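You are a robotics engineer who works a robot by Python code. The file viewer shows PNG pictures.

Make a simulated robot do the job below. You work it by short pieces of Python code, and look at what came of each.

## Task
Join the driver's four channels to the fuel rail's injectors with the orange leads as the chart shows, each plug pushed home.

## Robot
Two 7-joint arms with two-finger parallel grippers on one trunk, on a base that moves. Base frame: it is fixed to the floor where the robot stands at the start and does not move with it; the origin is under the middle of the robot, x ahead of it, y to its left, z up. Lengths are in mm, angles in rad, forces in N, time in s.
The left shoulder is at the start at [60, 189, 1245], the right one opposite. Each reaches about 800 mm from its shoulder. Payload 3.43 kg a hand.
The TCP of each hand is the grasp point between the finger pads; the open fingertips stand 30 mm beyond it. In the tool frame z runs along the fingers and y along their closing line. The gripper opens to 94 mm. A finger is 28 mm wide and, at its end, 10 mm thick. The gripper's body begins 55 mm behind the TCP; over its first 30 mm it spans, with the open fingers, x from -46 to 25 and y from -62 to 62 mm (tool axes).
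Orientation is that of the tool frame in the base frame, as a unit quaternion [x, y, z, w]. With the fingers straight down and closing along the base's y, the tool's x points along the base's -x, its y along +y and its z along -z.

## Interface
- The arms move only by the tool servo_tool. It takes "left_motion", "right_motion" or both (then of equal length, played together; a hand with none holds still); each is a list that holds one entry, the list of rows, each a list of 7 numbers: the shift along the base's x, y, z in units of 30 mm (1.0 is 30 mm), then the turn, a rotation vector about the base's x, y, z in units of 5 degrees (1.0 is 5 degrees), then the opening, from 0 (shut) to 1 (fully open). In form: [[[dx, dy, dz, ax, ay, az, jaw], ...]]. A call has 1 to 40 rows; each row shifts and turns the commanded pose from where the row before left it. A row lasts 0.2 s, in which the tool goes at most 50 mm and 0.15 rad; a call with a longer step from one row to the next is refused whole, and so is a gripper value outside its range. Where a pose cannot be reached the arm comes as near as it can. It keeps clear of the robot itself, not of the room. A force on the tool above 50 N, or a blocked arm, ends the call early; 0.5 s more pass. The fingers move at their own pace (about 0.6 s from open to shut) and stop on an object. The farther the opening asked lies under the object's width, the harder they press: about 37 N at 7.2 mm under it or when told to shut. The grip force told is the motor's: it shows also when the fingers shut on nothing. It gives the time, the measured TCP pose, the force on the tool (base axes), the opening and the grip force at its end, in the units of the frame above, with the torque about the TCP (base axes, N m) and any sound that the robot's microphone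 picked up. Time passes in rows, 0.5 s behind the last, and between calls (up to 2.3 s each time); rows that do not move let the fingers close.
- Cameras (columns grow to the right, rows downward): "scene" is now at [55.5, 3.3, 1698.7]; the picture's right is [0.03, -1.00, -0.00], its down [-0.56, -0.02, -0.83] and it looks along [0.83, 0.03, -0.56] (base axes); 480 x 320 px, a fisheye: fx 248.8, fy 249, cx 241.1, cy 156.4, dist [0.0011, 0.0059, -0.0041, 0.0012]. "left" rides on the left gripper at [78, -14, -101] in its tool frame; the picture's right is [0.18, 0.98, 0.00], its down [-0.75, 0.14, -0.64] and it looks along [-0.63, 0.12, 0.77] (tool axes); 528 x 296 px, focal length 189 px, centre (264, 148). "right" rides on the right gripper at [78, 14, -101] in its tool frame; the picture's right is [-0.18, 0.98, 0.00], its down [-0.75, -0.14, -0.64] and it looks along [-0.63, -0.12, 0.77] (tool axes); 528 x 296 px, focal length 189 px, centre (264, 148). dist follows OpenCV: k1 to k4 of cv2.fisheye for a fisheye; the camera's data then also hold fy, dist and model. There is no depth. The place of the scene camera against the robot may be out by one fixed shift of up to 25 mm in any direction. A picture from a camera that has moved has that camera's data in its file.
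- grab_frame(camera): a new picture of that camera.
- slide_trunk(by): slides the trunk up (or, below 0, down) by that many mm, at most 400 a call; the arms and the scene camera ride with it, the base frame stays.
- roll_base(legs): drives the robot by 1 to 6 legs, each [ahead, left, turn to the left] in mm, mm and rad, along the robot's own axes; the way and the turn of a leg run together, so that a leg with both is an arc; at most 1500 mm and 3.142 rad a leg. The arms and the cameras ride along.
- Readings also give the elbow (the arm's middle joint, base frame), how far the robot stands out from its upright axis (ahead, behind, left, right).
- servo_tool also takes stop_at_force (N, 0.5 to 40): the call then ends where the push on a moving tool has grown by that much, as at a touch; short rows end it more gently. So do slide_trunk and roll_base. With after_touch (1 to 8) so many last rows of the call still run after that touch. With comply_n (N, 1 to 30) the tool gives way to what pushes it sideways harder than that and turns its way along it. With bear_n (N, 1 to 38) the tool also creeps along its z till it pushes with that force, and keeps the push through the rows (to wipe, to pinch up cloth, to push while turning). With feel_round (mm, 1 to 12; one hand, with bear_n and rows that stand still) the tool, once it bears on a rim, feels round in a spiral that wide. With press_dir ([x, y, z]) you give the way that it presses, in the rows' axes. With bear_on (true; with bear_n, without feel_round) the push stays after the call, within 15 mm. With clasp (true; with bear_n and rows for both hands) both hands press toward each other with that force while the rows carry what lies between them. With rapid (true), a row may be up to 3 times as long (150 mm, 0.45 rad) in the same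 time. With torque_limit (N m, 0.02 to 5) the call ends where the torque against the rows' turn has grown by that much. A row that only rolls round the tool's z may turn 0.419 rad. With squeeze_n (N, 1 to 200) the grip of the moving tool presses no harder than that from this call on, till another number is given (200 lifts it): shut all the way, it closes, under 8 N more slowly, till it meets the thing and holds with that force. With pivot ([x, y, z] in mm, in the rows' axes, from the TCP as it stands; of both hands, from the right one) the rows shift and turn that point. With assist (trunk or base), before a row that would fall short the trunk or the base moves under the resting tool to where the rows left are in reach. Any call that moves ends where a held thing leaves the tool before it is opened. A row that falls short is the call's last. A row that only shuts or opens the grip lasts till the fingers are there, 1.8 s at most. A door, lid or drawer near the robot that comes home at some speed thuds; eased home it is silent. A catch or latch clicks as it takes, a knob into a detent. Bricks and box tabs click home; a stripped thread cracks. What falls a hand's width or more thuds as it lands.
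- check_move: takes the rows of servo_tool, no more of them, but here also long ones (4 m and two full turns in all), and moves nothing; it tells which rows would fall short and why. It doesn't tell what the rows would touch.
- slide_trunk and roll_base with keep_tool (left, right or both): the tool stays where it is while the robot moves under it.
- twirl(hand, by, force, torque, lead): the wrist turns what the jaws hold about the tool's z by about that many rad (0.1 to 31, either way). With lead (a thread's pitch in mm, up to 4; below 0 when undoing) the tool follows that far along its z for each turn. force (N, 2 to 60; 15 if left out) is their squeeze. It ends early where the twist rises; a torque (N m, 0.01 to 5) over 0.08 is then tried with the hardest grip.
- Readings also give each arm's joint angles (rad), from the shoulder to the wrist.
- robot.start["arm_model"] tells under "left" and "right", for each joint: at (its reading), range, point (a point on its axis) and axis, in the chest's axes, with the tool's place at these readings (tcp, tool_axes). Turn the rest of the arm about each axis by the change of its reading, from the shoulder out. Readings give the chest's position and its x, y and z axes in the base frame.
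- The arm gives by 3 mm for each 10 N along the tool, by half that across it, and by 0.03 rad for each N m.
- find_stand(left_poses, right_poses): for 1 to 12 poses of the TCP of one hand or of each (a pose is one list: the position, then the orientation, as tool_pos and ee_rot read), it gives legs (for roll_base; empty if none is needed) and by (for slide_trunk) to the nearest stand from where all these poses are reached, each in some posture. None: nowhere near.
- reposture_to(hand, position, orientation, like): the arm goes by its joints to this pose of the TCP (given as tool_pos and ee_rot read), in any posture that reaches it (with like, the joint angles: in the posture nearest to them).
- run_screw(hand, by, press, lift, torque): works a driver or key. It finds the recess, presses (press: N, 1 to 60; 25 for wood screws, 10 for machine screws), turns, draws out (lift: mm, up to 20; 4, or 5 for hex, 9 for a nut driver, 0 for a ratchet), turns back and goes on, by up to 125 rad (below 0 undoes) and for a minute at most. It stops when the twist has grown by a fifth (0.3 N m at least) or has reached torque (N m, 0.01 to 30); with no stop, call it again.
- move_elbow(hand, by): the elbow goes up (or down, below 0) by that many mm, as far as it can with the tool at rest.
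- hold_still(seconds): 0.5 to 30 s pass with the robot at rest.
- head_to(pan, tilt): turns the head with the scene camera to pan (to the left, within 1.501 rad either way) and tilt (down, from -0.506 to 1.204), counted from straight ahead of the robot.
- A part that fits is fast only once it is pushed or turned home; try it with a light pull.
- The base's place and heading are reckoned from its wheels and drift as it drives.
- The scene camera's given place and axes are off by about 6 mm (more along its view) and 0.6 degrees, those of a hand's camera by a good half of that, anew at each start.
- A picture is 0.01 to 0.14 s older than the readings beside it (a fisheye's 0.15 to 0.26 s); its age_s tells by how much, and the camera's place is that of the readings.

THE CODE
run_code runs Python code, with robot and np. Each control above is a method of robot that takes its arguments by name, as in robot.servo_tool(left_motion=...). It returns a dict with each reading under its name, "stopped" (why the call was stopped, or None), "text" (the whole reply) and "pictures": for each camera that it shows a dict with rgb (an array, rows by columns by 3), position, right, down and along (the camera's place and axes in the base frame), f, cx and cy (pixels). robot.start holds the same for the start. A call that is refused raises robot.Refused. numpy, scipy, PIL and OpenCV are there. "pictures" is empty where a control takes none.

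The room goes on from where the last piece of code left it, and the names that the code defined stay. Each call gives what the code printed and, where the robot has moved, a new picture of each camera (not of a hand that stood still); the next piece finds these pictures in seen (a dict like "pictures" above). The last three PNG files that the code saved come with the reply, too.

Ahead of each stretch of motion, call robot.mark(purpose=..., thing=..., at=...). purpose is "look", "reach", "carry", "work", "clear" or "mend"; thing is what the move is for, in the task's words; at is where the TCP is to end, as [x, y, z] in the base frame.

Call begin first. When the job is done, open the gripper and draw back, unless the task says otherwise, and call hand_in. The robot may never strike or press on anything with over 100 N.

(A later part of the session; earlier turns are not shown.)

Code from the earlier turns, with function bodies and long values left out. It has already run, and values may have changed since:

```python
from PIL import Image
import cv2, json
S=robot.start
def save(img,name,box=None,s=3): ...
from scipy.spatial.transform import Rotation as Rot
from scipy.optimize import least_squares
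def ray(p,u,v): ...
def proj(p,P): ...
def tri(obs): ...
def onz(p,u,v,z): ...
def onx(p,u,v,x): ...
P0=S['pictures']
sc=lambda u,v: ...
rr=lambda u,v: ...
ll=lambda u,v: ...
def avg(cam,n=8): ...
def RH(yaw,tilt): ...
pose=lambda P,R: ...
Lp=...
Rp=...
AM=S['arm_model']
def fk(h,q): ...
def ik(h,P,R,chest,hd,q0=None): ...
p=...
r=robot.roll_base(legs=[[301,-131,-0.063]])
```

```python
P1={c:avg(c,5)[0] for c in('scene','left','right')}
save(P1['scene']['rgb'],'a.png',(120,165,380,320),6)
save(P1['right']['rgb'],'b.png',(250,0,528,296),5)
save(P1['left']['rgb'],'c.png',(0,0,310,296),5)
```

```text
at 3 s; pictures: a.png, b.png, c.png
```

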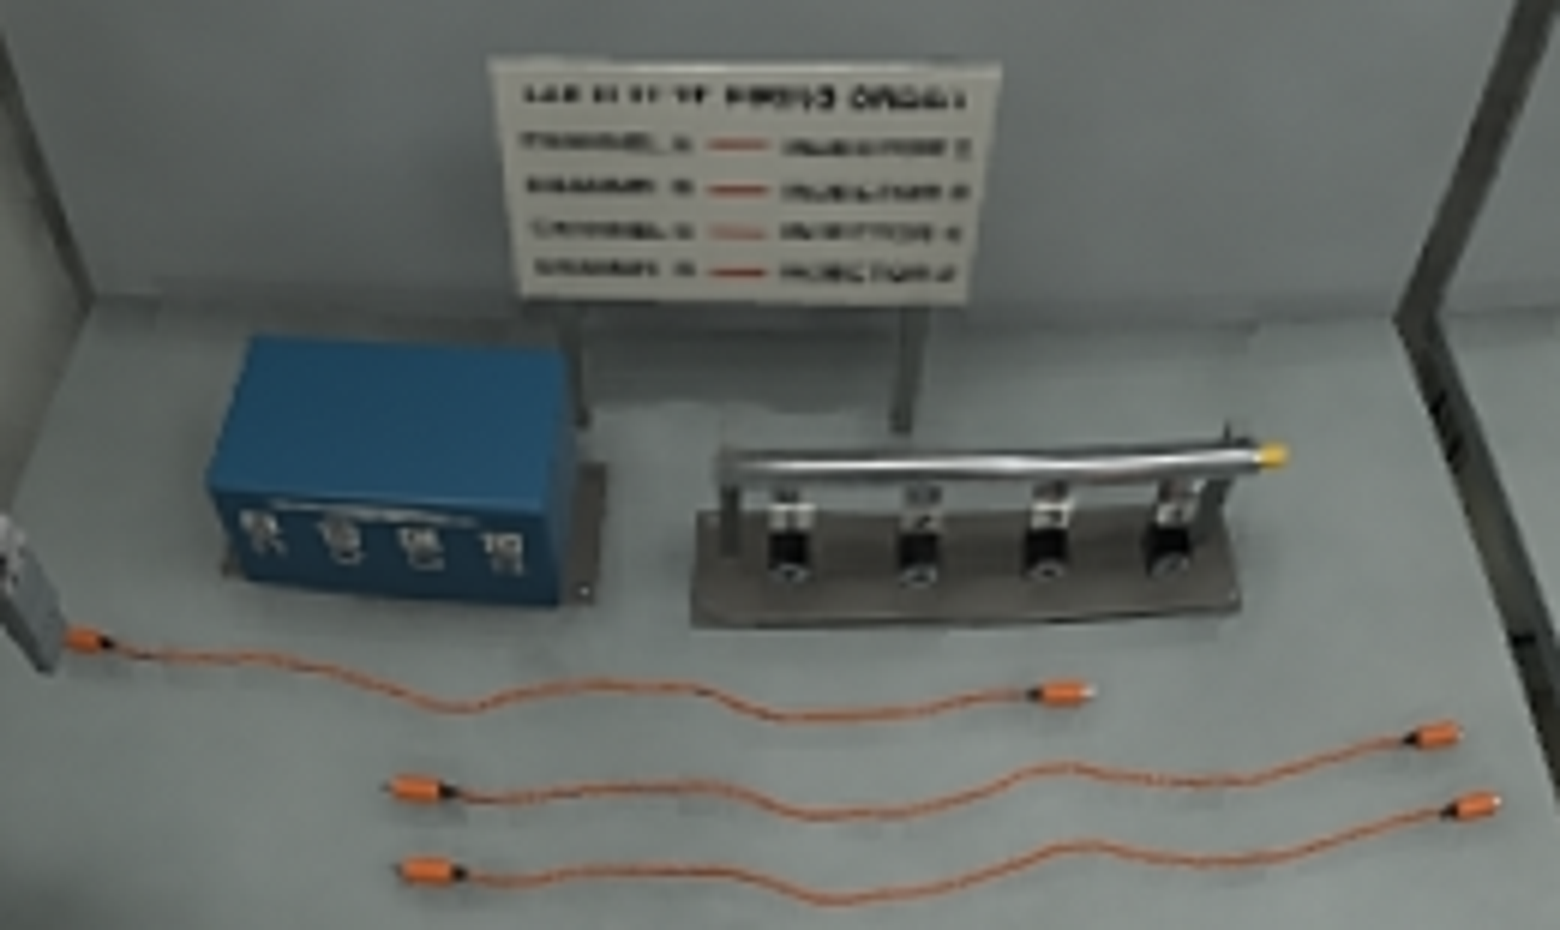

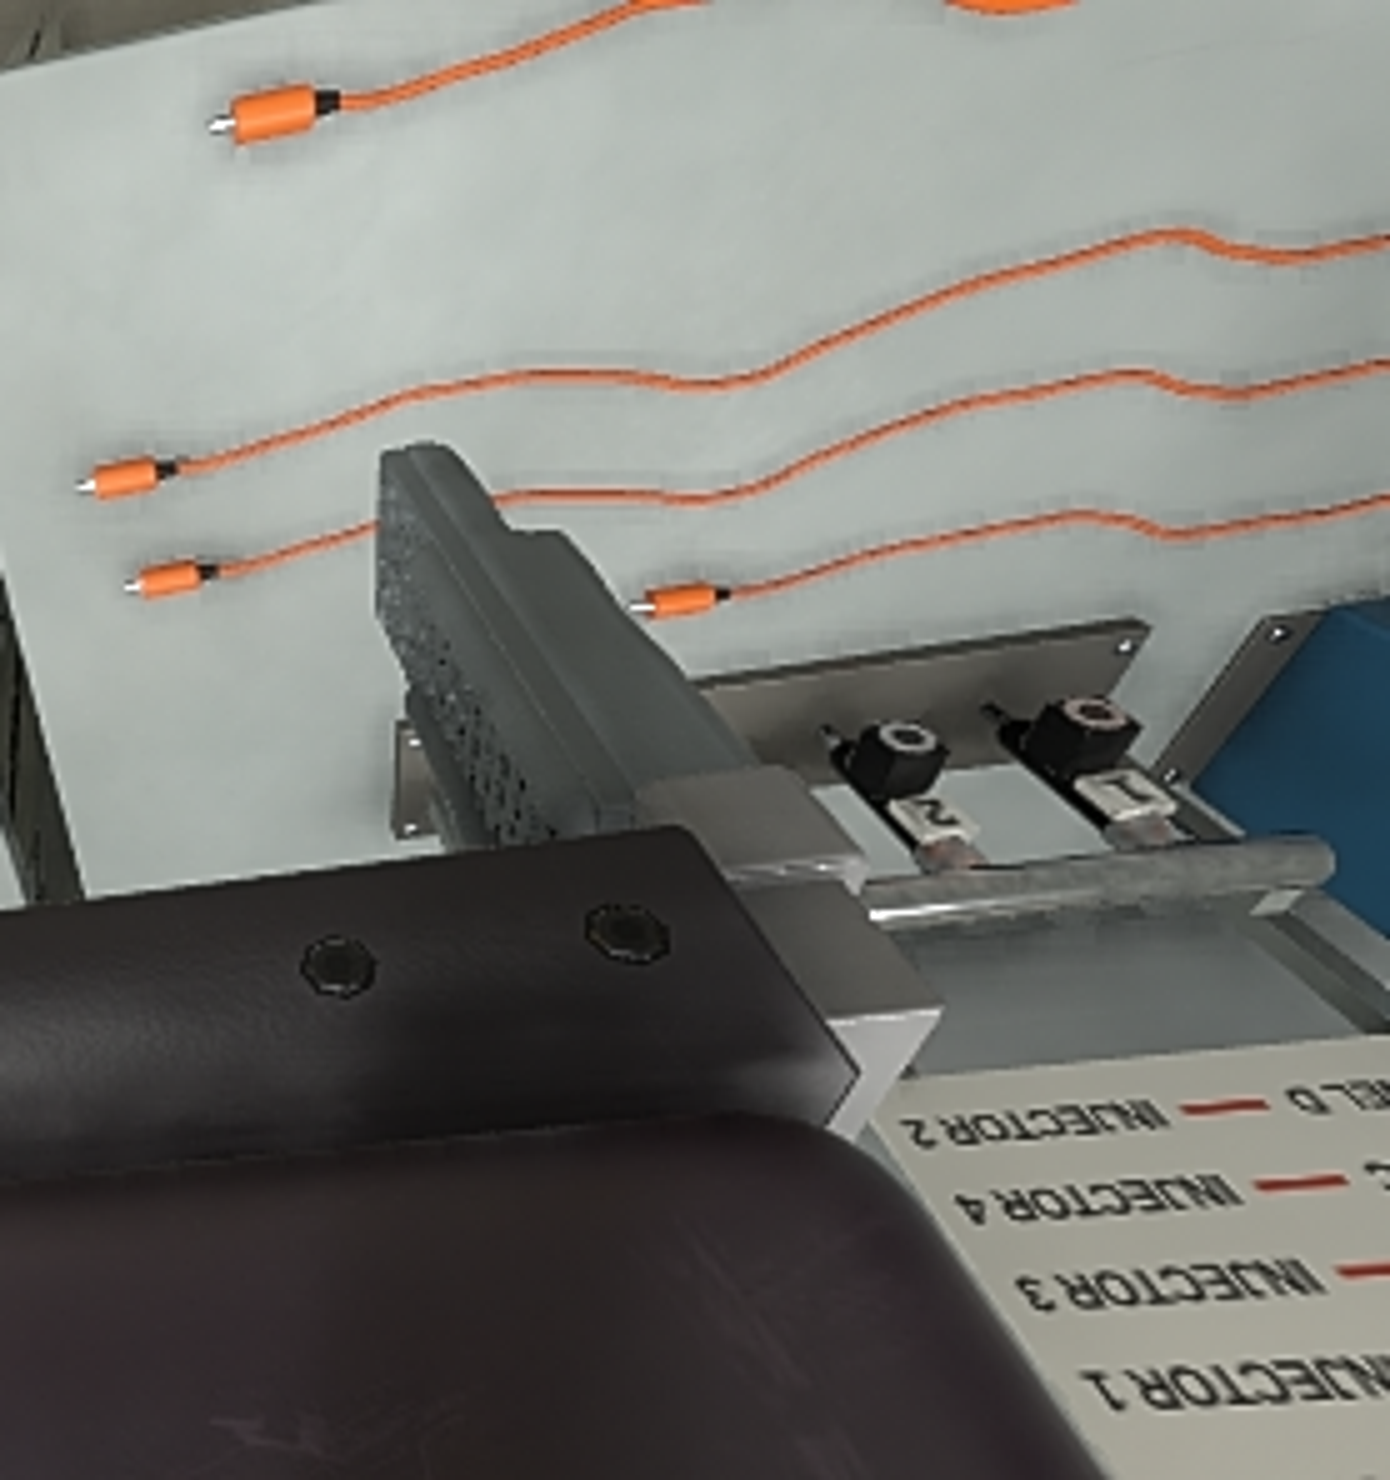

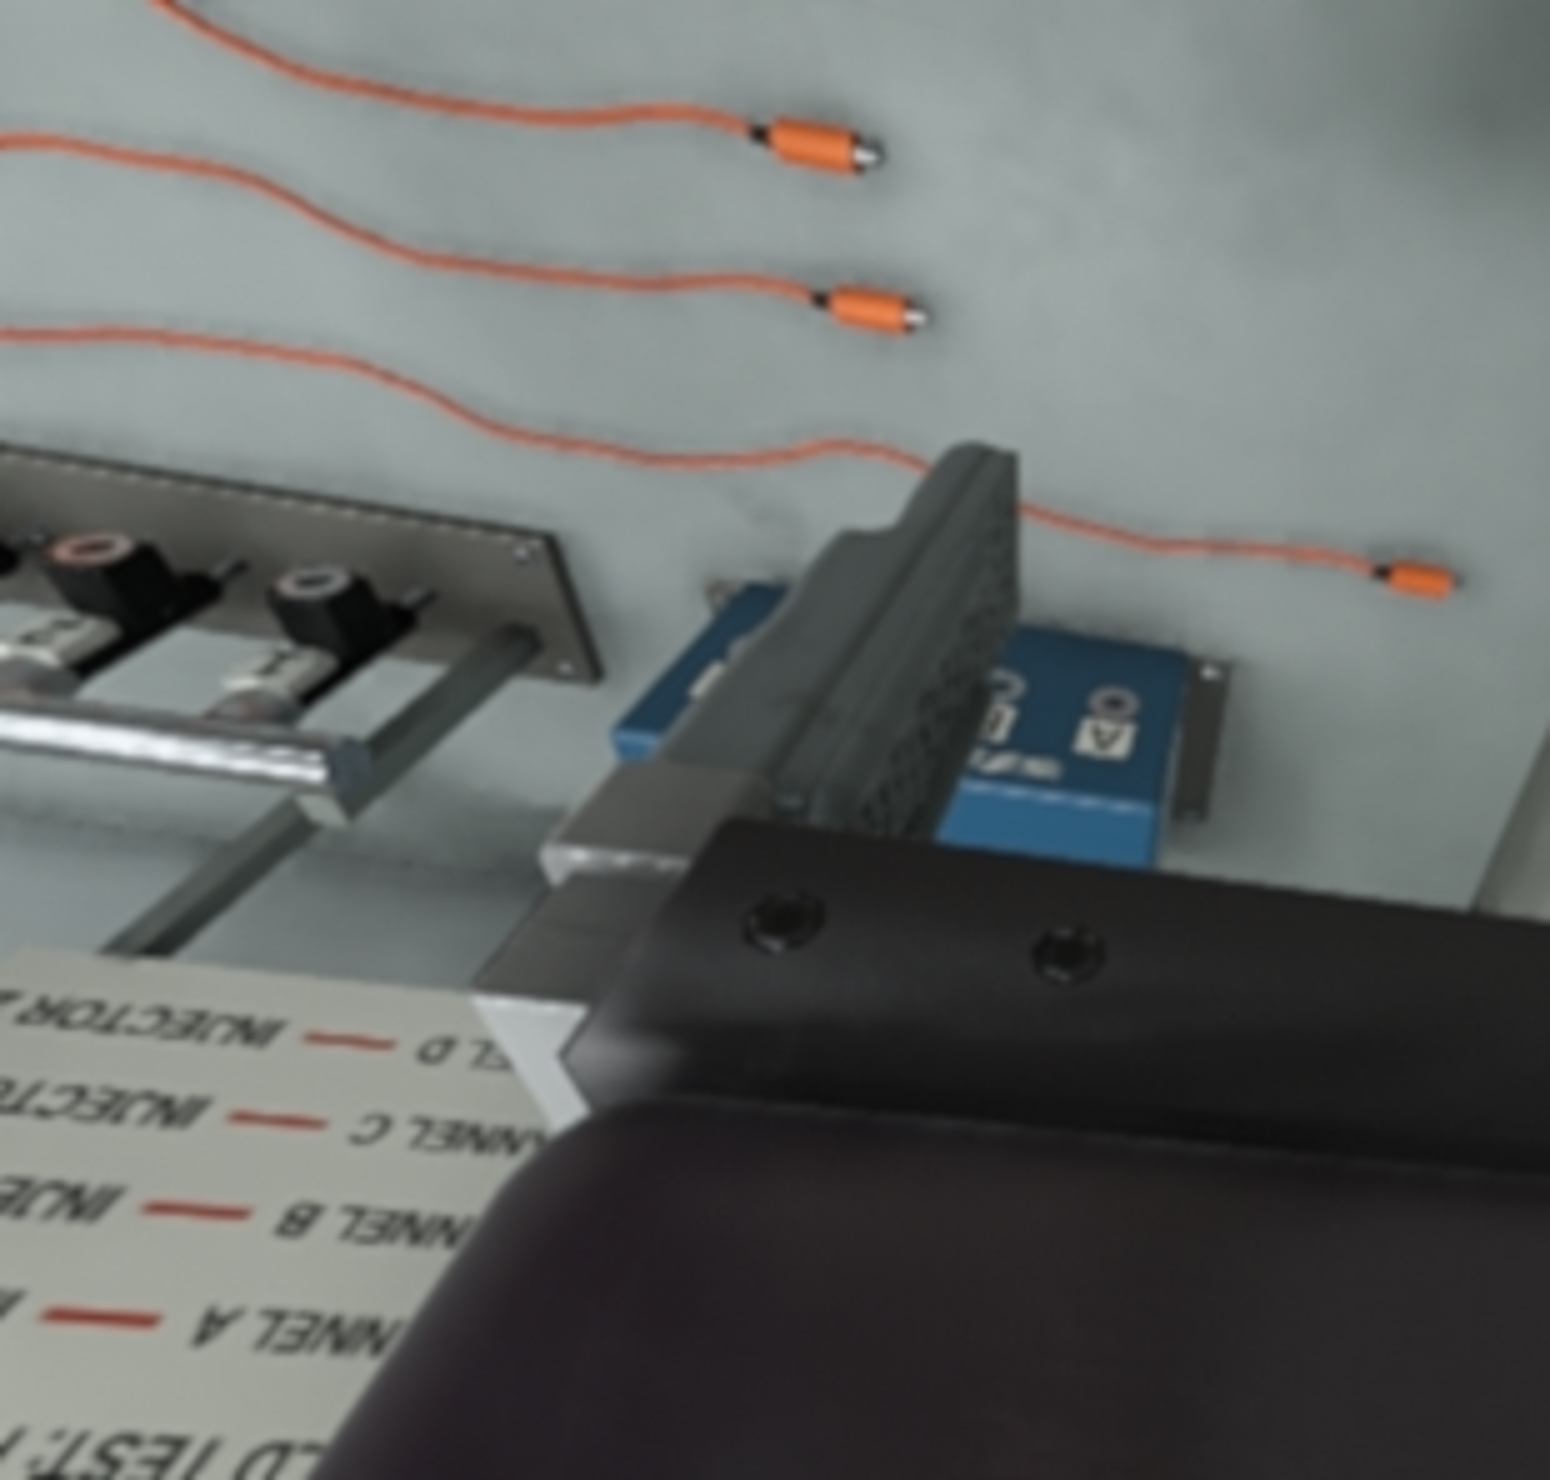

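```python
PIC={}
for c in P0: PIC['0'+c[0]]=dict(P0[c],cam=c,old=True); PIC['1'+c[0]]=dict(P1[c],cam=c,old=False)
OBS=[]
def add(k,off,s,w=1.0,**kw):
    for n,(u,v) in kw.items(): OBS.append((k,n,off[0]+(u+.5)/s-.5,off[1]+(v+.5)/s-.5,w))
add('0s',(140,90),5,L1=(394,863),R1=(1167,876),L2=(495,768),R2=(1201,755),L3=(486,716),R3=(1171,711),L4=(234,628),R4=(921,667),A=(379,560),B=(435,562),C=(492,565),D=(549,568),I1=(739,575),I2=(825,578),I3=(909,580),I4=(991,582),cA=(717,276),cB=(714,309),cC=(711,341),cD=(708,373),boxL=(347,505),boxR=(585,512),cap=(1059,505))
add('0r',(0,0),3,L1=(1513,385),R1=(763,452),L2=(1359,481),R2=(715,545),L3=(1348,517),L4=(1552,546),A=(1423,628),B=(1373,632),C=(1324,635),boxL=(1500,682))
add('0l',(0,0),3,L1=(422,363),L2=(356,441),I1=(143,579),I2=(46,567),cD=(150,768),cC=(118,807),cB=(81,852),s1=(238,548))
add('1s',(120,165),6,I1=(790,572),I2=(919,573),I3=(1047,571),I4=(1167,566),R4=(1063,693),R3=(1438,735),R2=(1474,806),L4=(84,640),L3=(416,789),L2=(426,871),cD=(737,272),cC=(737,231),cB=(738,190),cA=(738,145),s2=(584,590),boxL=(207,480),boxR=(552,503),cap=(1273,456),D=(507,565),C=(427,559))
add('1r',(250,0),5,I1=(1095,713),I2=(908,737),s1=(1124,645),R4=(683,601),R3=(170,579),R2=(126,478),R1=(274,114),cD=(1225,1106),cC=(1300,1183),s2=(1277,632),railL=(1310,858))
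add('1l',(0,0),5,I1=(315,583),I2=(92,549),s1=(522,553),L4=(1421,580),L3=(868,309),L2=(812,146),A=(1113,703),cD=(350,1041),cC=(277,1120),cB=(197,1211),cA=(101,1317),s2=(716,593),boxL=(1158,806),railL=(347,765))
CAL={c:np.zeros(6) for c in('scene','left','right')};ODO=np.zeros(3)
def cor(p,cal=None,odo=None):
    cal=CAL[p['cam']] if cal is None else cal;odo=ODO if odo is None else odo
    M=np.c_[p['right'],p['down'],p['along']];pos=p['position']+M@cal[:3];M=M@Rot.from_rotvec(cal[3:]).as_matrix()
    if p.get('old'):
        Q=Rot.from_rotvec([0,0,odo[2]]).as_matrix();M=Q@M;pos=Q@pos+[odo[0],odo[1],0]
    return dict(p,position=pos,right=M[:,0],down=M[:,1],along=M[:,2])
PT={}
def ba():
    global ODO
    names=sorted({o[1] for o in OBS if sum(q[1]==o[1] for q in OBS)>1});ob=[o for o in OBS if o[1] in names]
    X0=[tri([(PIC[k],u,v) for k,n,u,v,w in ob if n==m])[0] for m in names];cs=list(CAL)
    pl=[i for i,n in enumerate(names) if n[0] in'LR' and len(n)==2]
    def f(x):
        pc={k:cor(p,x[6*cs.index(p['cam']):][:6],x[18:21]) for k,p in PIC.items()};X=x[21:].reshape(-1,3)
        r=[(proj(pc[k],X[names.index(n)])-[u,v])*w/0.4 for k,n,u,v,w in ob]
        return np.r_[np.ravel(r),x[:6]/([15]*3+[.008]*3),x[6:12]/([2.5]*3+[.005]*3),x[12:18]/([2.5]*3+[.005]*3),x[18:21]/[8,8,.015],(X[pl,2]-X[pl,2].mean())/.3]
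    s=least_squares(f,np.r_[np.zeros(21),np.ravel(X0)],x_scale='jac',loss='soft_l1')
    for i,c in enumerate(cs):CAL[c]=s.x[6*i:6*i+6];print(c,CAL[c][:3],np.degrees(CAL[c][3:]))
    ODO=s.x[18:21];print('odo',ODO*[1,1,57.3],'rms',np.sqrt(np.mean(s.fun[:2*len(ob)]**2))*.4)
    for n,X in zip(names,s.x[21:].reshape(-1,3)):PT[n]=X;print(n,X)
    for o,e in zip(ob,s.fun[:2*len(ob)].reshape(-1,2)):
        if np.abs(e).max()>2.5:print('out',o[:2],e*.4/o[4])
ba()
```

```text
scene [-2.55  3.88 -3.54] [0.01 0.67 0.5 ]
left [-0.04 -0.82 -0.17] [-0.02 -0.04 -0.12]
right [0.27 0.94 0.21] [0.14 0.14 0.09]
odo [-4.25  5.78  0.03] rms 0.2125545945969446
A [893.94 149.71 859.47]
B [890.32  95.88 860.08]
C [885.44  41.55 861.11]
D [882.87 -11.64 858.99]
I1 [ 870.54 -192.46  860.68]
I2 [ 864.36 -276.21  861.  ]
I3 [ 857.57 -359.2   862.28]
I4 [ 849.77 -440.2   864.24]
L1 [583.77 114.79 809.86]
L2 [685.64  34.35 809.78]
L3 [741.46  44.89 809.86]
L4 [837.43 291.68 809.81]
R1 [ 535.81 -544.28  809.83]
R2 [ 659.23 -625.61  809.81]
R3 [ 716.32 -615.28  809.82]
R4 [ 792.01 -367.35  809.84]
boxL [900.84 178.88 921.16]
boxR [887.91 -45.51 925.35]
cA [1029.24 -167.24 1092.94]
cB [1029.38 -167.45 1055.84]
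cC [1028.86 -167.1  1018.99]
cD [1028.65 -166.69  981.98]
cap [ 881.27 -504.57  934.04]
railL [ 908.14 -145.94  931.18]
s1 [ 876.14 -140.39  810.59]
s2 [893.16 -58.32 804.07]
at 3 s; pictures: none, as the robot has not moved
```

```python
def dirv(yaw,pit=0):
    y,p=np.radians([yaw,pit]);return np.array([np.cos(y)*np.cos(p),np.sin(y)*np.cos(p),np.sin(p)])
def circ(C,n,r,N=48):
    n=np.array(n)/np.linalg.norm(n);a=np.cross(n,[0,0,1.]);a/=np.linalg.norm(a);b=np.cross(n,a);t=np.linspace(0,2*np.pi,N+1)[:,None]
    return np.array(C)+r*(a*np.cos(t)+b*np.sin(t))
def view(p,C,half=20,s=14,curves=(),gain=1.0,hy=None):
    hy=hy or half
    c=np.round(proj(p,C) if len(C)==3 else C).astype(int);x0,y0=c[0]-half,c[1]-hy
    im=Image.fromarray(p['rgb']).crop((x0,y0,x0+2*half,y0+2*hy)).resize((2*half*s,2*hy*s),Image.BICUBIC)
    a=np.array(im)
    if gain!=1:a=(255*(a/255.)**(1/gain)).astype(np.uint8)
    for i,cv in enumerate(curves):
        q=(proj(p,cv)-[x0,y0]+.5)*s-.5
        cv2.polylines(a,[np.round(q*16).astype(np.int32)],False,[(0,255,0),(0,255,255),(255,255,0),(255,0,255)][i%4],1,cv2.LINE_AA,4)
    return a
def grid(ims,name,n=3):
    while len(ims)%n:ims=ims+[np.zeros_like(ims[0])]
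    Image.fromarray(np.vstack([np.hstack(ims[i:i+n]) for i in range(0,len(ims),n)])).save(name)
ims=[]
for k,n in[('1r','I1'),('1r','I2'),('1l','I1'),('1l','I2'),('1l','A'),('0l','I1')]:
    ims.append(view(cor(PIC[k]),PT[n],16,16,[circ(PT[n],dirv(-4.2),9),circ(PT[n],dirv(-4.2,-20),9)],1.4))
grid(ims,'a.png')
def plugc(C,a,L=34,r=9,pl=14,pr=3.5):
    return [circ(C+a*L/2,a,r),circ(C-a*L/2,a,r),circ(C+a*(L/2+pl),a,pr)]
ims=[]
for k,n in[('1r','R1'),('1r','R2'),('1r','R4'),('1l','L2'),('1l','L3'),('1l','L4')]:
    ims.append(view(cor(PIC[k]),PT[n],16,16,plugc(PT[n],dirv(86 if n[0]=='L' else -94))))
grid(ims,'b.png')
```

```text
at 3 s; pictures: a.png, b.png
```

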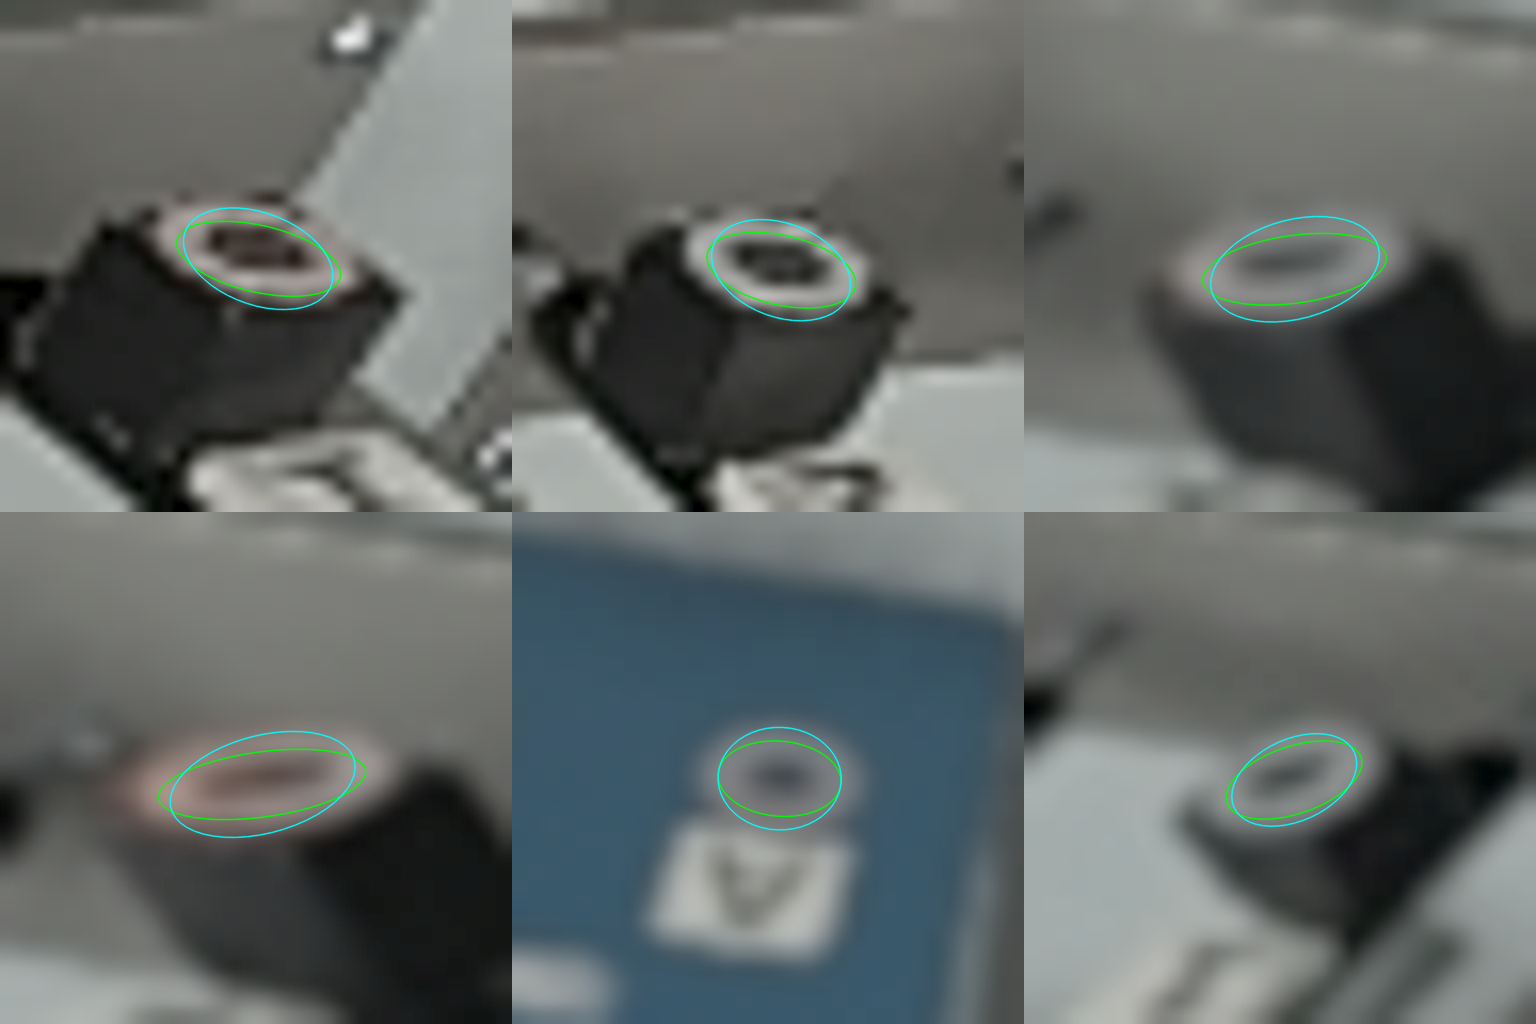

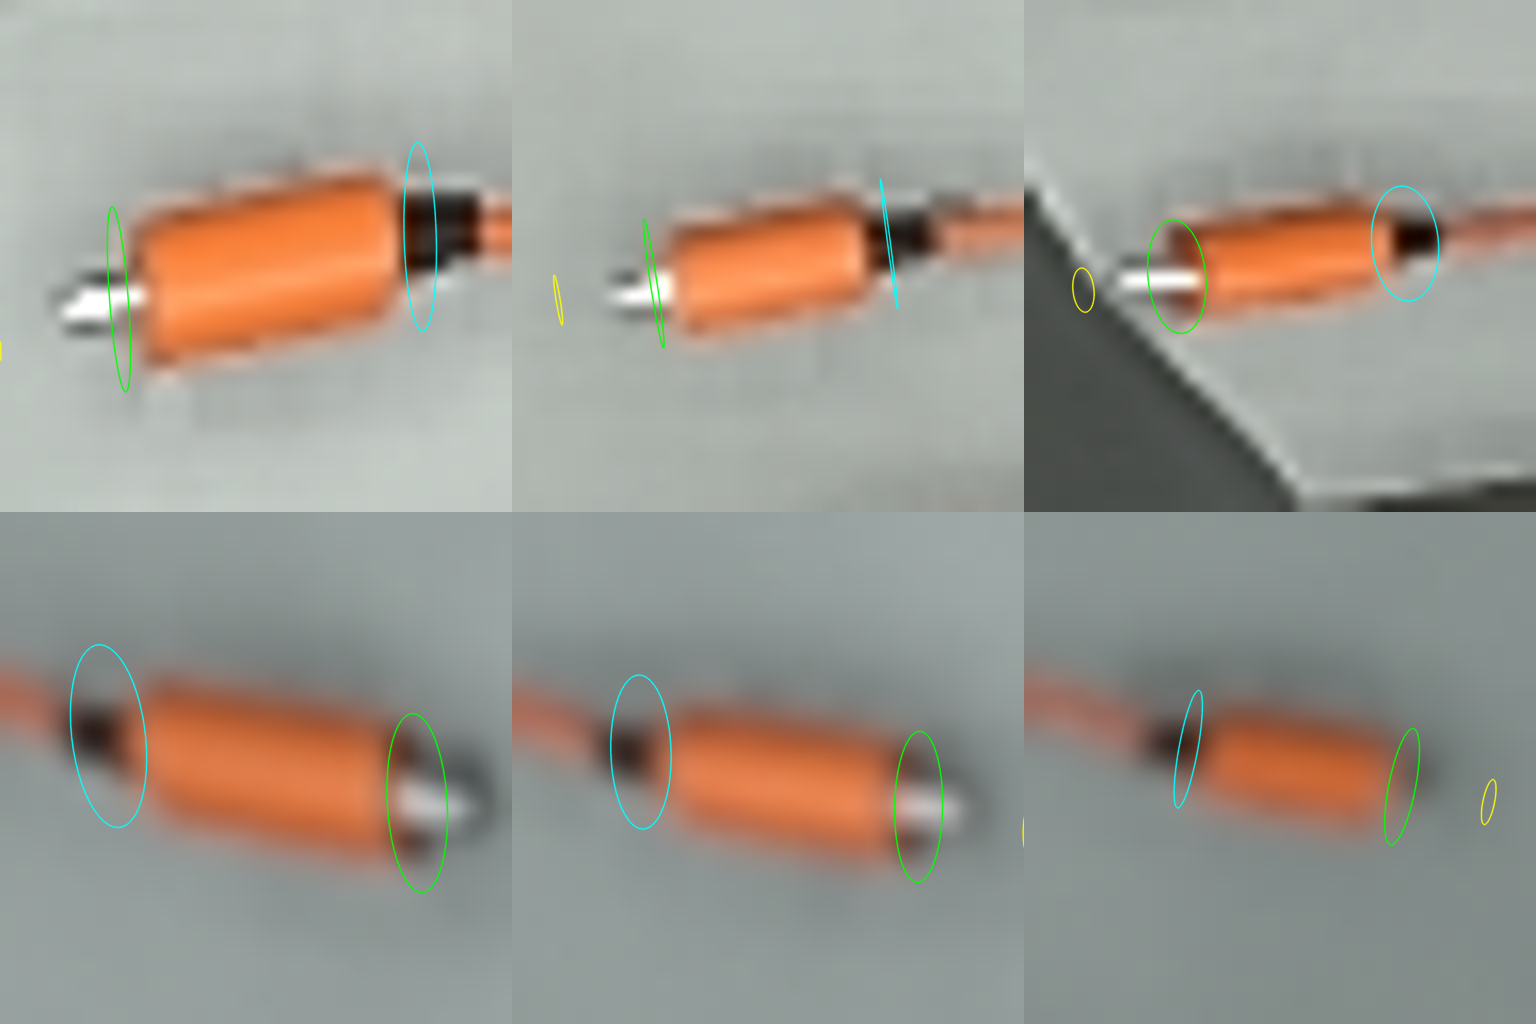

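```python
ST=r
def tp(h,st=None):
    st=st or ST;return np.array(st[h+'_tool_pos'],float),Rot.from_quat(st[h+'_ee_rot'])
def intool(p,h,st=None):
    P,R=tp(h,st);Ri=R.inv();return dict(p,position=Ri.apply(p['position']-P),right=Ri.apply(p['right']),down=Ri.apply(p['down']),along=Ri.apply(p['along']))
def ony(p,u,v,y):
    o,d=ray(p,u,v);return o+d*(y-o[1])/d[1]
for h,k in(('right','1r'),('left','1l')):
    q=intool(PIC[k],h);print(h,q['position'],q['right']*100,q['along']*100)
    q=intool(PIC['0'+k[1]],h,S);print(h,q['position'],q['right']*100,q['along']*100)
q=intool(PIC['1r'],'right')
for u,v in[(383,453),(378,607),(405,665),(407,720),(470,848),(590,835)]:print(ony(q,250+(u+.5)/5-.5,(v+.5)/5-.5,47))
for u,v in[(602,340),(638,420),(627,465)]:print(ony(q,(u+.5)/3-.5,(v+.5)/3-.5,-47))
q=intool(PIC['1l'],'left')
for u,v in[(1016,453),(1020,607)]:print(ony(q,(u+.5)/5-.5,(v+.5)/5-.5,-47))
for u,v in[(985,340),(949,418)]:print(ony(q,(u+.5)/3-.5,(v+.5)/3-.5,47))
print([np.linalg.norm(PT['L%d'%i]-PT['R%d'%i]) for i in(1,2,3,4)])
print(ST['left_tool_pos'],ST['left_ee_rot'],ST['left_joint angles'])
save(P1['right']['rgb'],'a.png',(100,70,450,260),4.5)
```

```text
right [  77.89   15.77 -101.95] [-18.49  98.28  -0.  ] [-63.07 -11.87  76.69]
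right [  78.48   14.66 -102.44] [-18.68  98.23  -0.13] [-63.2  -11.92  76.57]
left [  78.25  -14.7  -101.04] [18.28 98.31  0.29] [-63.18  11.52  76.65]
left [  77.2   -13.8  -101.05] [18.29 98.31 -0.02] [-63.19  11.77  76.6 ]
[19.63 47.   19.62]
[-5.21 47.   20.42]
[-5.21 47.    5.35]
[-13.36  47.     3.18]
[-11.02  47.   -23.99]
[ 15.74  47.   -47.65]
[ 14.17 -47.    29.52]
[-12.35 -47.    29.23]
[-14.28 -47.    11.8 ]
[ 17.66 -47.    25.35]
[ -7.88 -47.    25.65]
[15.14 47.   28.77]
[-10.75  47.    29.05]
[np.float64(660.8101083259027), np.float64(660.48999150874), np.float64(660.6488663435431), np.float64(660.5930771008033)]
[687.3, 225.1, 1118.9] [0.03, 1.0, 0.002, -0.002] [0.574, 0.29, 0.278, 1.892, -0.002, 0.682, -0.574]
at 3 s; pictures: a.png
```

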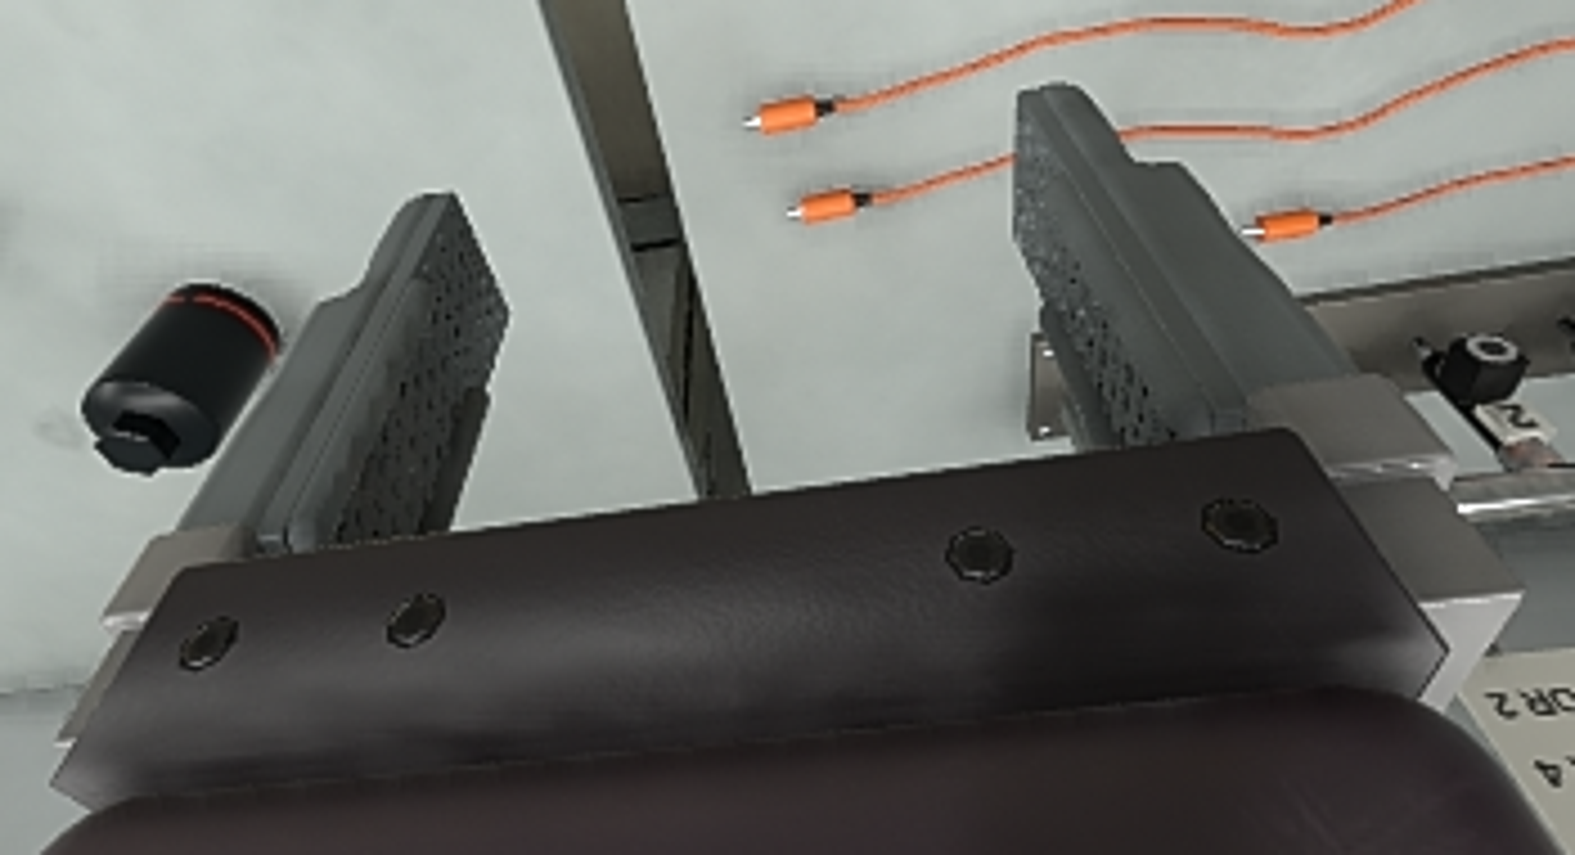

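```python
from scipy.spatial.transform import Slerp
from scipy.special import comb
YAW=-4.0;TILT=10
def ease(n,ramp=.25):
    t=(np.arange(n)+.5)/n;v=np.minimum(1,np.minimum(t,1-t)/ramp);v=np.sin(v*np.pi/2);return np.r_[0,np.cumsum(v)/v.sum()]
def bez(pts,s):
    pts=np.array(pts,float);m=len(pts)-1;return sum(comb(m,i)*((1-s)**(m-i)*s**i)[:,None]*pts[i] for i in range(m+1))
def torows(Ps,Rs,js):
    return [[*map(float,(Ps[i+1]-Ps[i])/30),*map(float,np.degrees((Rs[i+1]*Rs[i].inv()).as_rotvec())/5),float(js[i+1])] for i in range(len(Ps)-1)]
def path(pts,R0,R1,j0,j1,n,rw=(0,1),jw=(0,1)):
    s=np.clip(ease(n),0,1);Ps=bez(pts,s);w=lambda a:np.clip((s-a[0])/(a[1]-a[0]),0,1)
    Rs=Slerp([0,1],Rot.concatenate([R0,R1]))(w(rw));return Ps,Rs,j0+(j1-j0)*w(jw)
def lim(rows):
    a=np.array(rows);return round(np.linalg.norm(a[:,:3],axis=1).max()*30,1),round(np.radians(np.linalg.norm(a[:,3:6],axis=1).max()*5),3)
FWD=8.0;DN=25.4;Z=np.array([0,0,1.])
def grasp(C,yaw):return np.array(C)-dirv(yaw)*FWD+Z*DN,RH(yaw,TILT)
chest=np.array(ST['chest position'])
for dz in(0,-80):
  print(dz)
  for n in['L1','L2','L4','R1','R2','R4']:
    h='left' if n[0]=='L' else 'right';print(n,ik(h,*grasp(PT[n],YAW+(90 if h=='left' else -90)),chest+Z*dz,-.061))
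  for n in['A','D','I1','I4']:
    h='right' if n[0]=='I' else 'left';print(n,ik(h,*grasp(PT[n]-dirv(YAW)*10,YAW),chest+Z*dz,-.061))
mv={}
for h,n,y in(('left','L4',YAW+90),('right','R4',YAW-90)):
    P,R=tp(h);G,RG=grasp(PT[n],y)
    mv[h+'_motion']=[torows(*path([P,G+Z*220,G+Z*55],R,RG,1,.42,17))];print(lim(mv[h+'_motion'][0]))
print(robot.check_move(**{k:[v[0]+[[0,0,-55/60,0,0,0,.42]]*2] for k,v in mv.items()})['text'])
```

```text
0
L1 (array([ 0.17,  0.58,  1.2 ,  1.58,  0.6 , -0.31,  0.81]), np.float64(0.017530825222335265), array([ 607.17,   74.35, 1308.56]))
L2 (array([-0.12,  1.05,  0.39,  1.77,  1.28, -0.18,  0.41]), np.float64(0.014495919187985009), array([ 667.94,   -6.41, 1309.37]))
L4 (array([ 0.47,  1.39,  0.19,  0.92, -0.29,  0.57,  1.33]), np.float64(0.01866876634099329), array([ 662.13,  173.59, 1234.92]))
R1 (array([ 0.68,  0.67,  1.06,  1.52,  0.57, -0.25,  0.33]), np.float64(0.016245750402451277), array([ 534.33, -496.89, 1309.66]))
R2 (array([ 0.62,  1.31, -0.03,  1.66,  2.14, -0.17, -1.2 ]), np.float64(0.09037979928386547), array([ 595.35, -527.86, 1295.74]))
R4 (array([-0.07,  1.31,  0.09,  1.38,  2.7 , -0.41, -1.08]), np.float64(0.03712123315395226), array([ 666.41, -325.23, 1277.48]))
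A (array([ 0.28,  1.17,  0.23,  1.2 ,  0.13,  0.38, -0.41]), np.float64(0.007119196023423849), array([ 674.49,  116.15, 1299.92]))
D (array([-0.06,  1.1 ,  0.28,  1.28, -0.03,  0.3 ,  0.08]), np.float64(0.01189507276963818), array([ 675.39,   11.14, 1310.53]))
I1 (array([-0.35,  1.18,  0.25,  1.13, -0.15,  0.43,  0.49]), np.float64(0.01894088107447495), array([ 646.22, -239.93, 1294.18]))
I4 (array([ 0.18,  1.09,  0.27,  1.3 ,  0.1 ,  0.31, -0.26]), np.float64(0.011202537473917392), array([ 645.48, -399.99, 1315.68]))
-80
L1 (array([ 0.17,  0.31,  1.08,  1.89,  0.81, -0.24,  0.6 ]), np.float64(0.01531468479767064), array([ 582.93,   71.65, 1309.86]))
L2 (array([-0.12,  0.93,  0.13,  2.1 ,  1.63, -0.17,  0.05]), np.float64(0.04016414834110254), array([ 650.82,   -3.25, 1307.85]))
L4 (array([ 0.47,  1.14,  0.23,  1.1 , -0.27,  0.61,  1.31]), np.float64(0.016624862309343798), array([ 655.02,  170.53, 1227.27]))
R1 (array([ 0.68,  0.43,  0.92,  1.82,  0.78, -0.2 ,  0.12]), np.float64(0.012819850088277766), array([ 519.3 , -483.12, 1308.45]))
R2 (array([ 0.62,  1.06,  0.01,  1.79,  2.45, -0.23, -1.52]), np.float64(0.07166785313621572), array([ 578.8 , -514.4 , 1287.62]))
R4 (array([-0.07,  1.07,  0.12,  1.52,  2.76, -0.48, -1.14]), np.float64(0.030967034595070744), array([ 649.96, -325.4 , 1267.92]))
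A (array([ 0.28,  0.96,  0.23,  1.32,  0.11,  0.47, -0.38]), np.float64(0.0056315054931511625), array([ 656.26,  112.06, 1283.57]))
D (array([-0.06,  0.89,  0.28,  1.4 , -0.02,  0.4 ,  0.07]), np.float64(0.009451907614490204), array([ 654.48,   13.72, 1294.38]))
I1 (array([-0.35,  0.97,  0.24,  1.26, -0.12,  0.51,  0.46]), np.float64(0.016212254765398032), array([ 629.81, -244.84, 1278.02]))
I4 (array([ 0.18,  0.88,  0.27,  1.41,  0.07,  0.41, -0.23]), np.float64(0.009420870508299213), array([ 624.02, -394.8 , 1298.67]))
(np.float64(21.9), np.float64(0.113))
(np.float64(43.9), np.float64(0.114))
every row is in reach
at 3 s; pictures: scene
```

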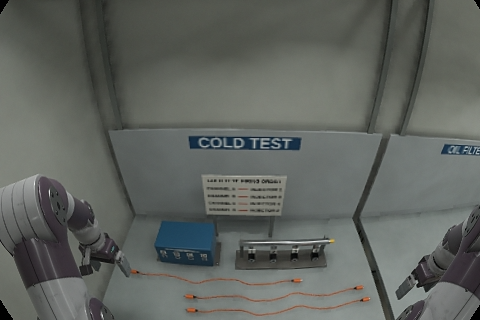

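```python
CMD={};JAW={'left':1.,'right':1.}
def show(r,hs=('left','right')):
    print('t',r['t'],'stopped',r['stopped'],'chest',r['chest position'])
    for h in hs:
        P,R=tp(h,r);e=(P-CMD[h][0],np.degrees((R*CMD[h][1].inv()).as_rotvec())) if h in CMD else ''
        print(' ',h,P,'err',*e,'F',r[h+'_contact_force'],'T',r[h+'_wrist_torque'],'w',r[h+'_grip_width'],r[h+'_finger_force'])
    known=('t:','left_','right_','trunk','robot x','stands','chest','head')
    for l in r['text'].split('\n'):
        if not l.startswith(known):print('  >>',l)
robot.mark(purpose="look",thing="orange leads",at=list(map(float,tp('left')[0])))
ST=robot.head_to(pan=0.0,tilt=0.98)
PIC['2s']=dict(avg('scene',3)[0],cam='scene',old=False)
for h,n,y in(('left','L4',YAW+90),('right','R4',YAW-90)):
    G,RG=grasp(PT[n],y);CMD[h]=(G+Z*55,RG);JAW[h]=.42
robot.mark(purpose="reach",thing="plugs of the first orange lead",at=list(map(float,CMD['left'][0])))
ST=robot.servo_tool(**mv);show(ST);print(ST['text'])
```

```text
t 8.7 stopped None chest [305.4, -133.8, 1244.2]
  left [833.9 285.1 888.8] err [-2.97  1.4  -1.41] [-0.02 -0.23  0.08] F [-0.3, 0.3, 0.1] T [0.05, -0.01, 0.01] w 39.0 0.1
  right [ 790.1 -357.1  892.1] err [-2.47  2.27  1.86] [0.02 0.06 0.09] F [0.0, -0.1, 0.4] T [0.04, 0.0, 0.0] w 39.6 0.1
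  >> left joints allow a turn about the tool's z of: [4.363, -1.571]
  >> right joints allow a turn about the tool's z of: [1.047, -5.061]
t: 8.7
left_tool_pos: [833.9, 285.1, 888.8]
left_ee_rot: [-0.68, 0.728, 0.058, 0.065]
left_contact_force: [-0.3, 0.3, 0.1]
left_wrist_torque: [0.05, -0.01, 0.01]
left_grip_width: 39.0
left_finger_force: 0.1
left_joint angles: [0.473, 1.178, 0.269, 1.061, -0.29, 0.564, 1.33]
left_elbow: [655.4, 174.5, 1290.5]
right_tool_pos: [790.1, -357.1, 892.1]
right_ee_rot: [0.728, 0.68, -0.064, 0.059]
right_contact_force: [0.0, -0.1, 0.4]
right_wrist_torque: [0.04, 0.0, 0.0]
right_grip_width: 39.6
right_finger_force: 0.1
right_joint angles: [-0.073, 0.951, 0.476, 1.272, -0.382, 0.483, 1.991]
right_elbow: [641.4, -322.9, 1326.0]
left joints allow a turn about the tool's z of: [4.363, -1.571]
right joints allow a turn about the tool's z of: [1.047, -5.061]
trunk travel left (down, up): [-817.0, 173.0]
robot x, y, heading: [303.5, -134.3, -0.053]
stands out: [554.0, 255.0, 487.0, 258.0]
chest position: [305.4, -133.8, 1244.2]
chest axes: [[0.9981, -0.0609, -0.0023], [0.0609, 0.9981, -0.0008], [0.0024, 0.0007, 1.0]]
head pan, tilt: [0.002, 0.979]
at 9 s; pictures: scene, right, left
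```

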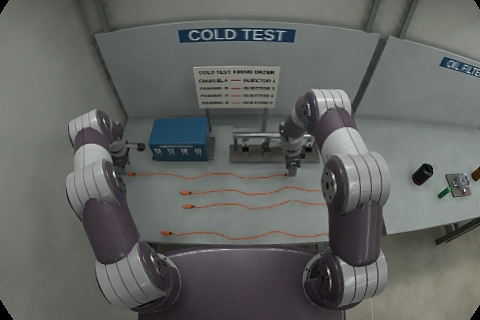

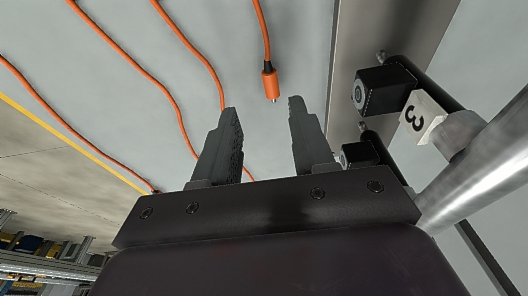

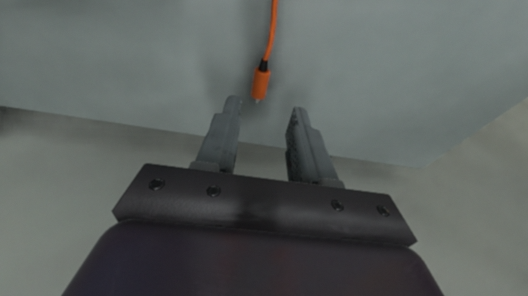

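```python
def snap(tag,cams=('left','right'),n=5):
    for c in cams:PIC[tag+c[0]]=dict(avg(c,n)[0],cam=c,old=False,st={k:v for k,v in ST.items() if k!='pictures'})
snap('3',('left','right','scene'))
for h in('left','right'):
    for p in(ST['pictures'][h],seen[h],PIC['3'+h[0]]):
        q=intool(p,h);print(h,q['position'],q['right']*100,q['along']*100)
    a,b,_=fk(h,ST[h+'_joint angles']);print('fk',np.array(ST['chest axes']).T@a+ST['chest position'])
grid([view(cor(PIC['3l']),PT['L4'],36,10,plugc(PT['L4'],dirv(86),29,7.5,10,3)),view(cor(PIC['3r']),PT['R4'],36,10,plugc(PT['R4'],dirv(-94),29,7.5,10,3))],'a.png',2)
Image.fromarray(view(cor(PIC['3r']),PT['I3'],80,8,[circ(PT['I3'],dirv(YAW),11),circ(PT['I4'],dirv(YAW),11)],1.4)).save('b.png')
grid([view(PIC['3s'],[230,175],190,4,hy=80),view(PIC['2s'],[230,175],190,4,hy=80)],'c.png',1)
```

```text
Traceback (most recent call last):
  File "code12", line 6, in <module>
    for p in(ST['pictures'][h],seen[h],PIC['3'+h[0]]):
             ~~~~~~~~~~~~~~^^^
KeyError: 'left'
at 9 s; pictures: none, as the robot has not moved
```

```python
print(ST['pictures'].keys())
for h in('left','right'):
    for p in(PIC['3'+h[0]],):
        q=intool(p,h);print(h,q['position'],q['right']*100,q['along']*100)
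    a,b,_=fk(h,ST[h+'_joint angles']);print('fk',np.array(ST['chest axes']).T@a+ST['chest position'])
grid([view(cor(PIC['3l']),PT['L4'],36,10,plugc(PT['L4'],dirv(86),29,7.5,10,3)),view(cor(PIC['3r']),PT['R4'],36,10,plugc(PT['R4'],dirv(-94),29,7.5,10,3))],'a.png',2)
Image.fromarray(view(cor(PIC['3r']),PT['I3'],80,8,[circ(PT['I3'],dirv(YAW),11),circ(PT['I4'],dirv(YAW),11)],1.4)).save('b.png')
grid([view(PIC['3s'],[230,175],190,4,hy=80),view(PIC['2s'],[230,175],190,4,hy=80)],'c.png',1)
```

```text
dict_keys([])
left [  77.57  -14.9  -101.03] [18.25 98.32 -0.12] [-63.17  11.81  76.62]
fk [834.04 285.83 890.2 ]
right [  79.08   13.83 -100.86] [-18.26  98.32  -0.34] [-63.15 -11.46  76.68]
fk [ 789.   -356.05  893.31]
at 9 s; pictures: a.png, b.png, c.png
```

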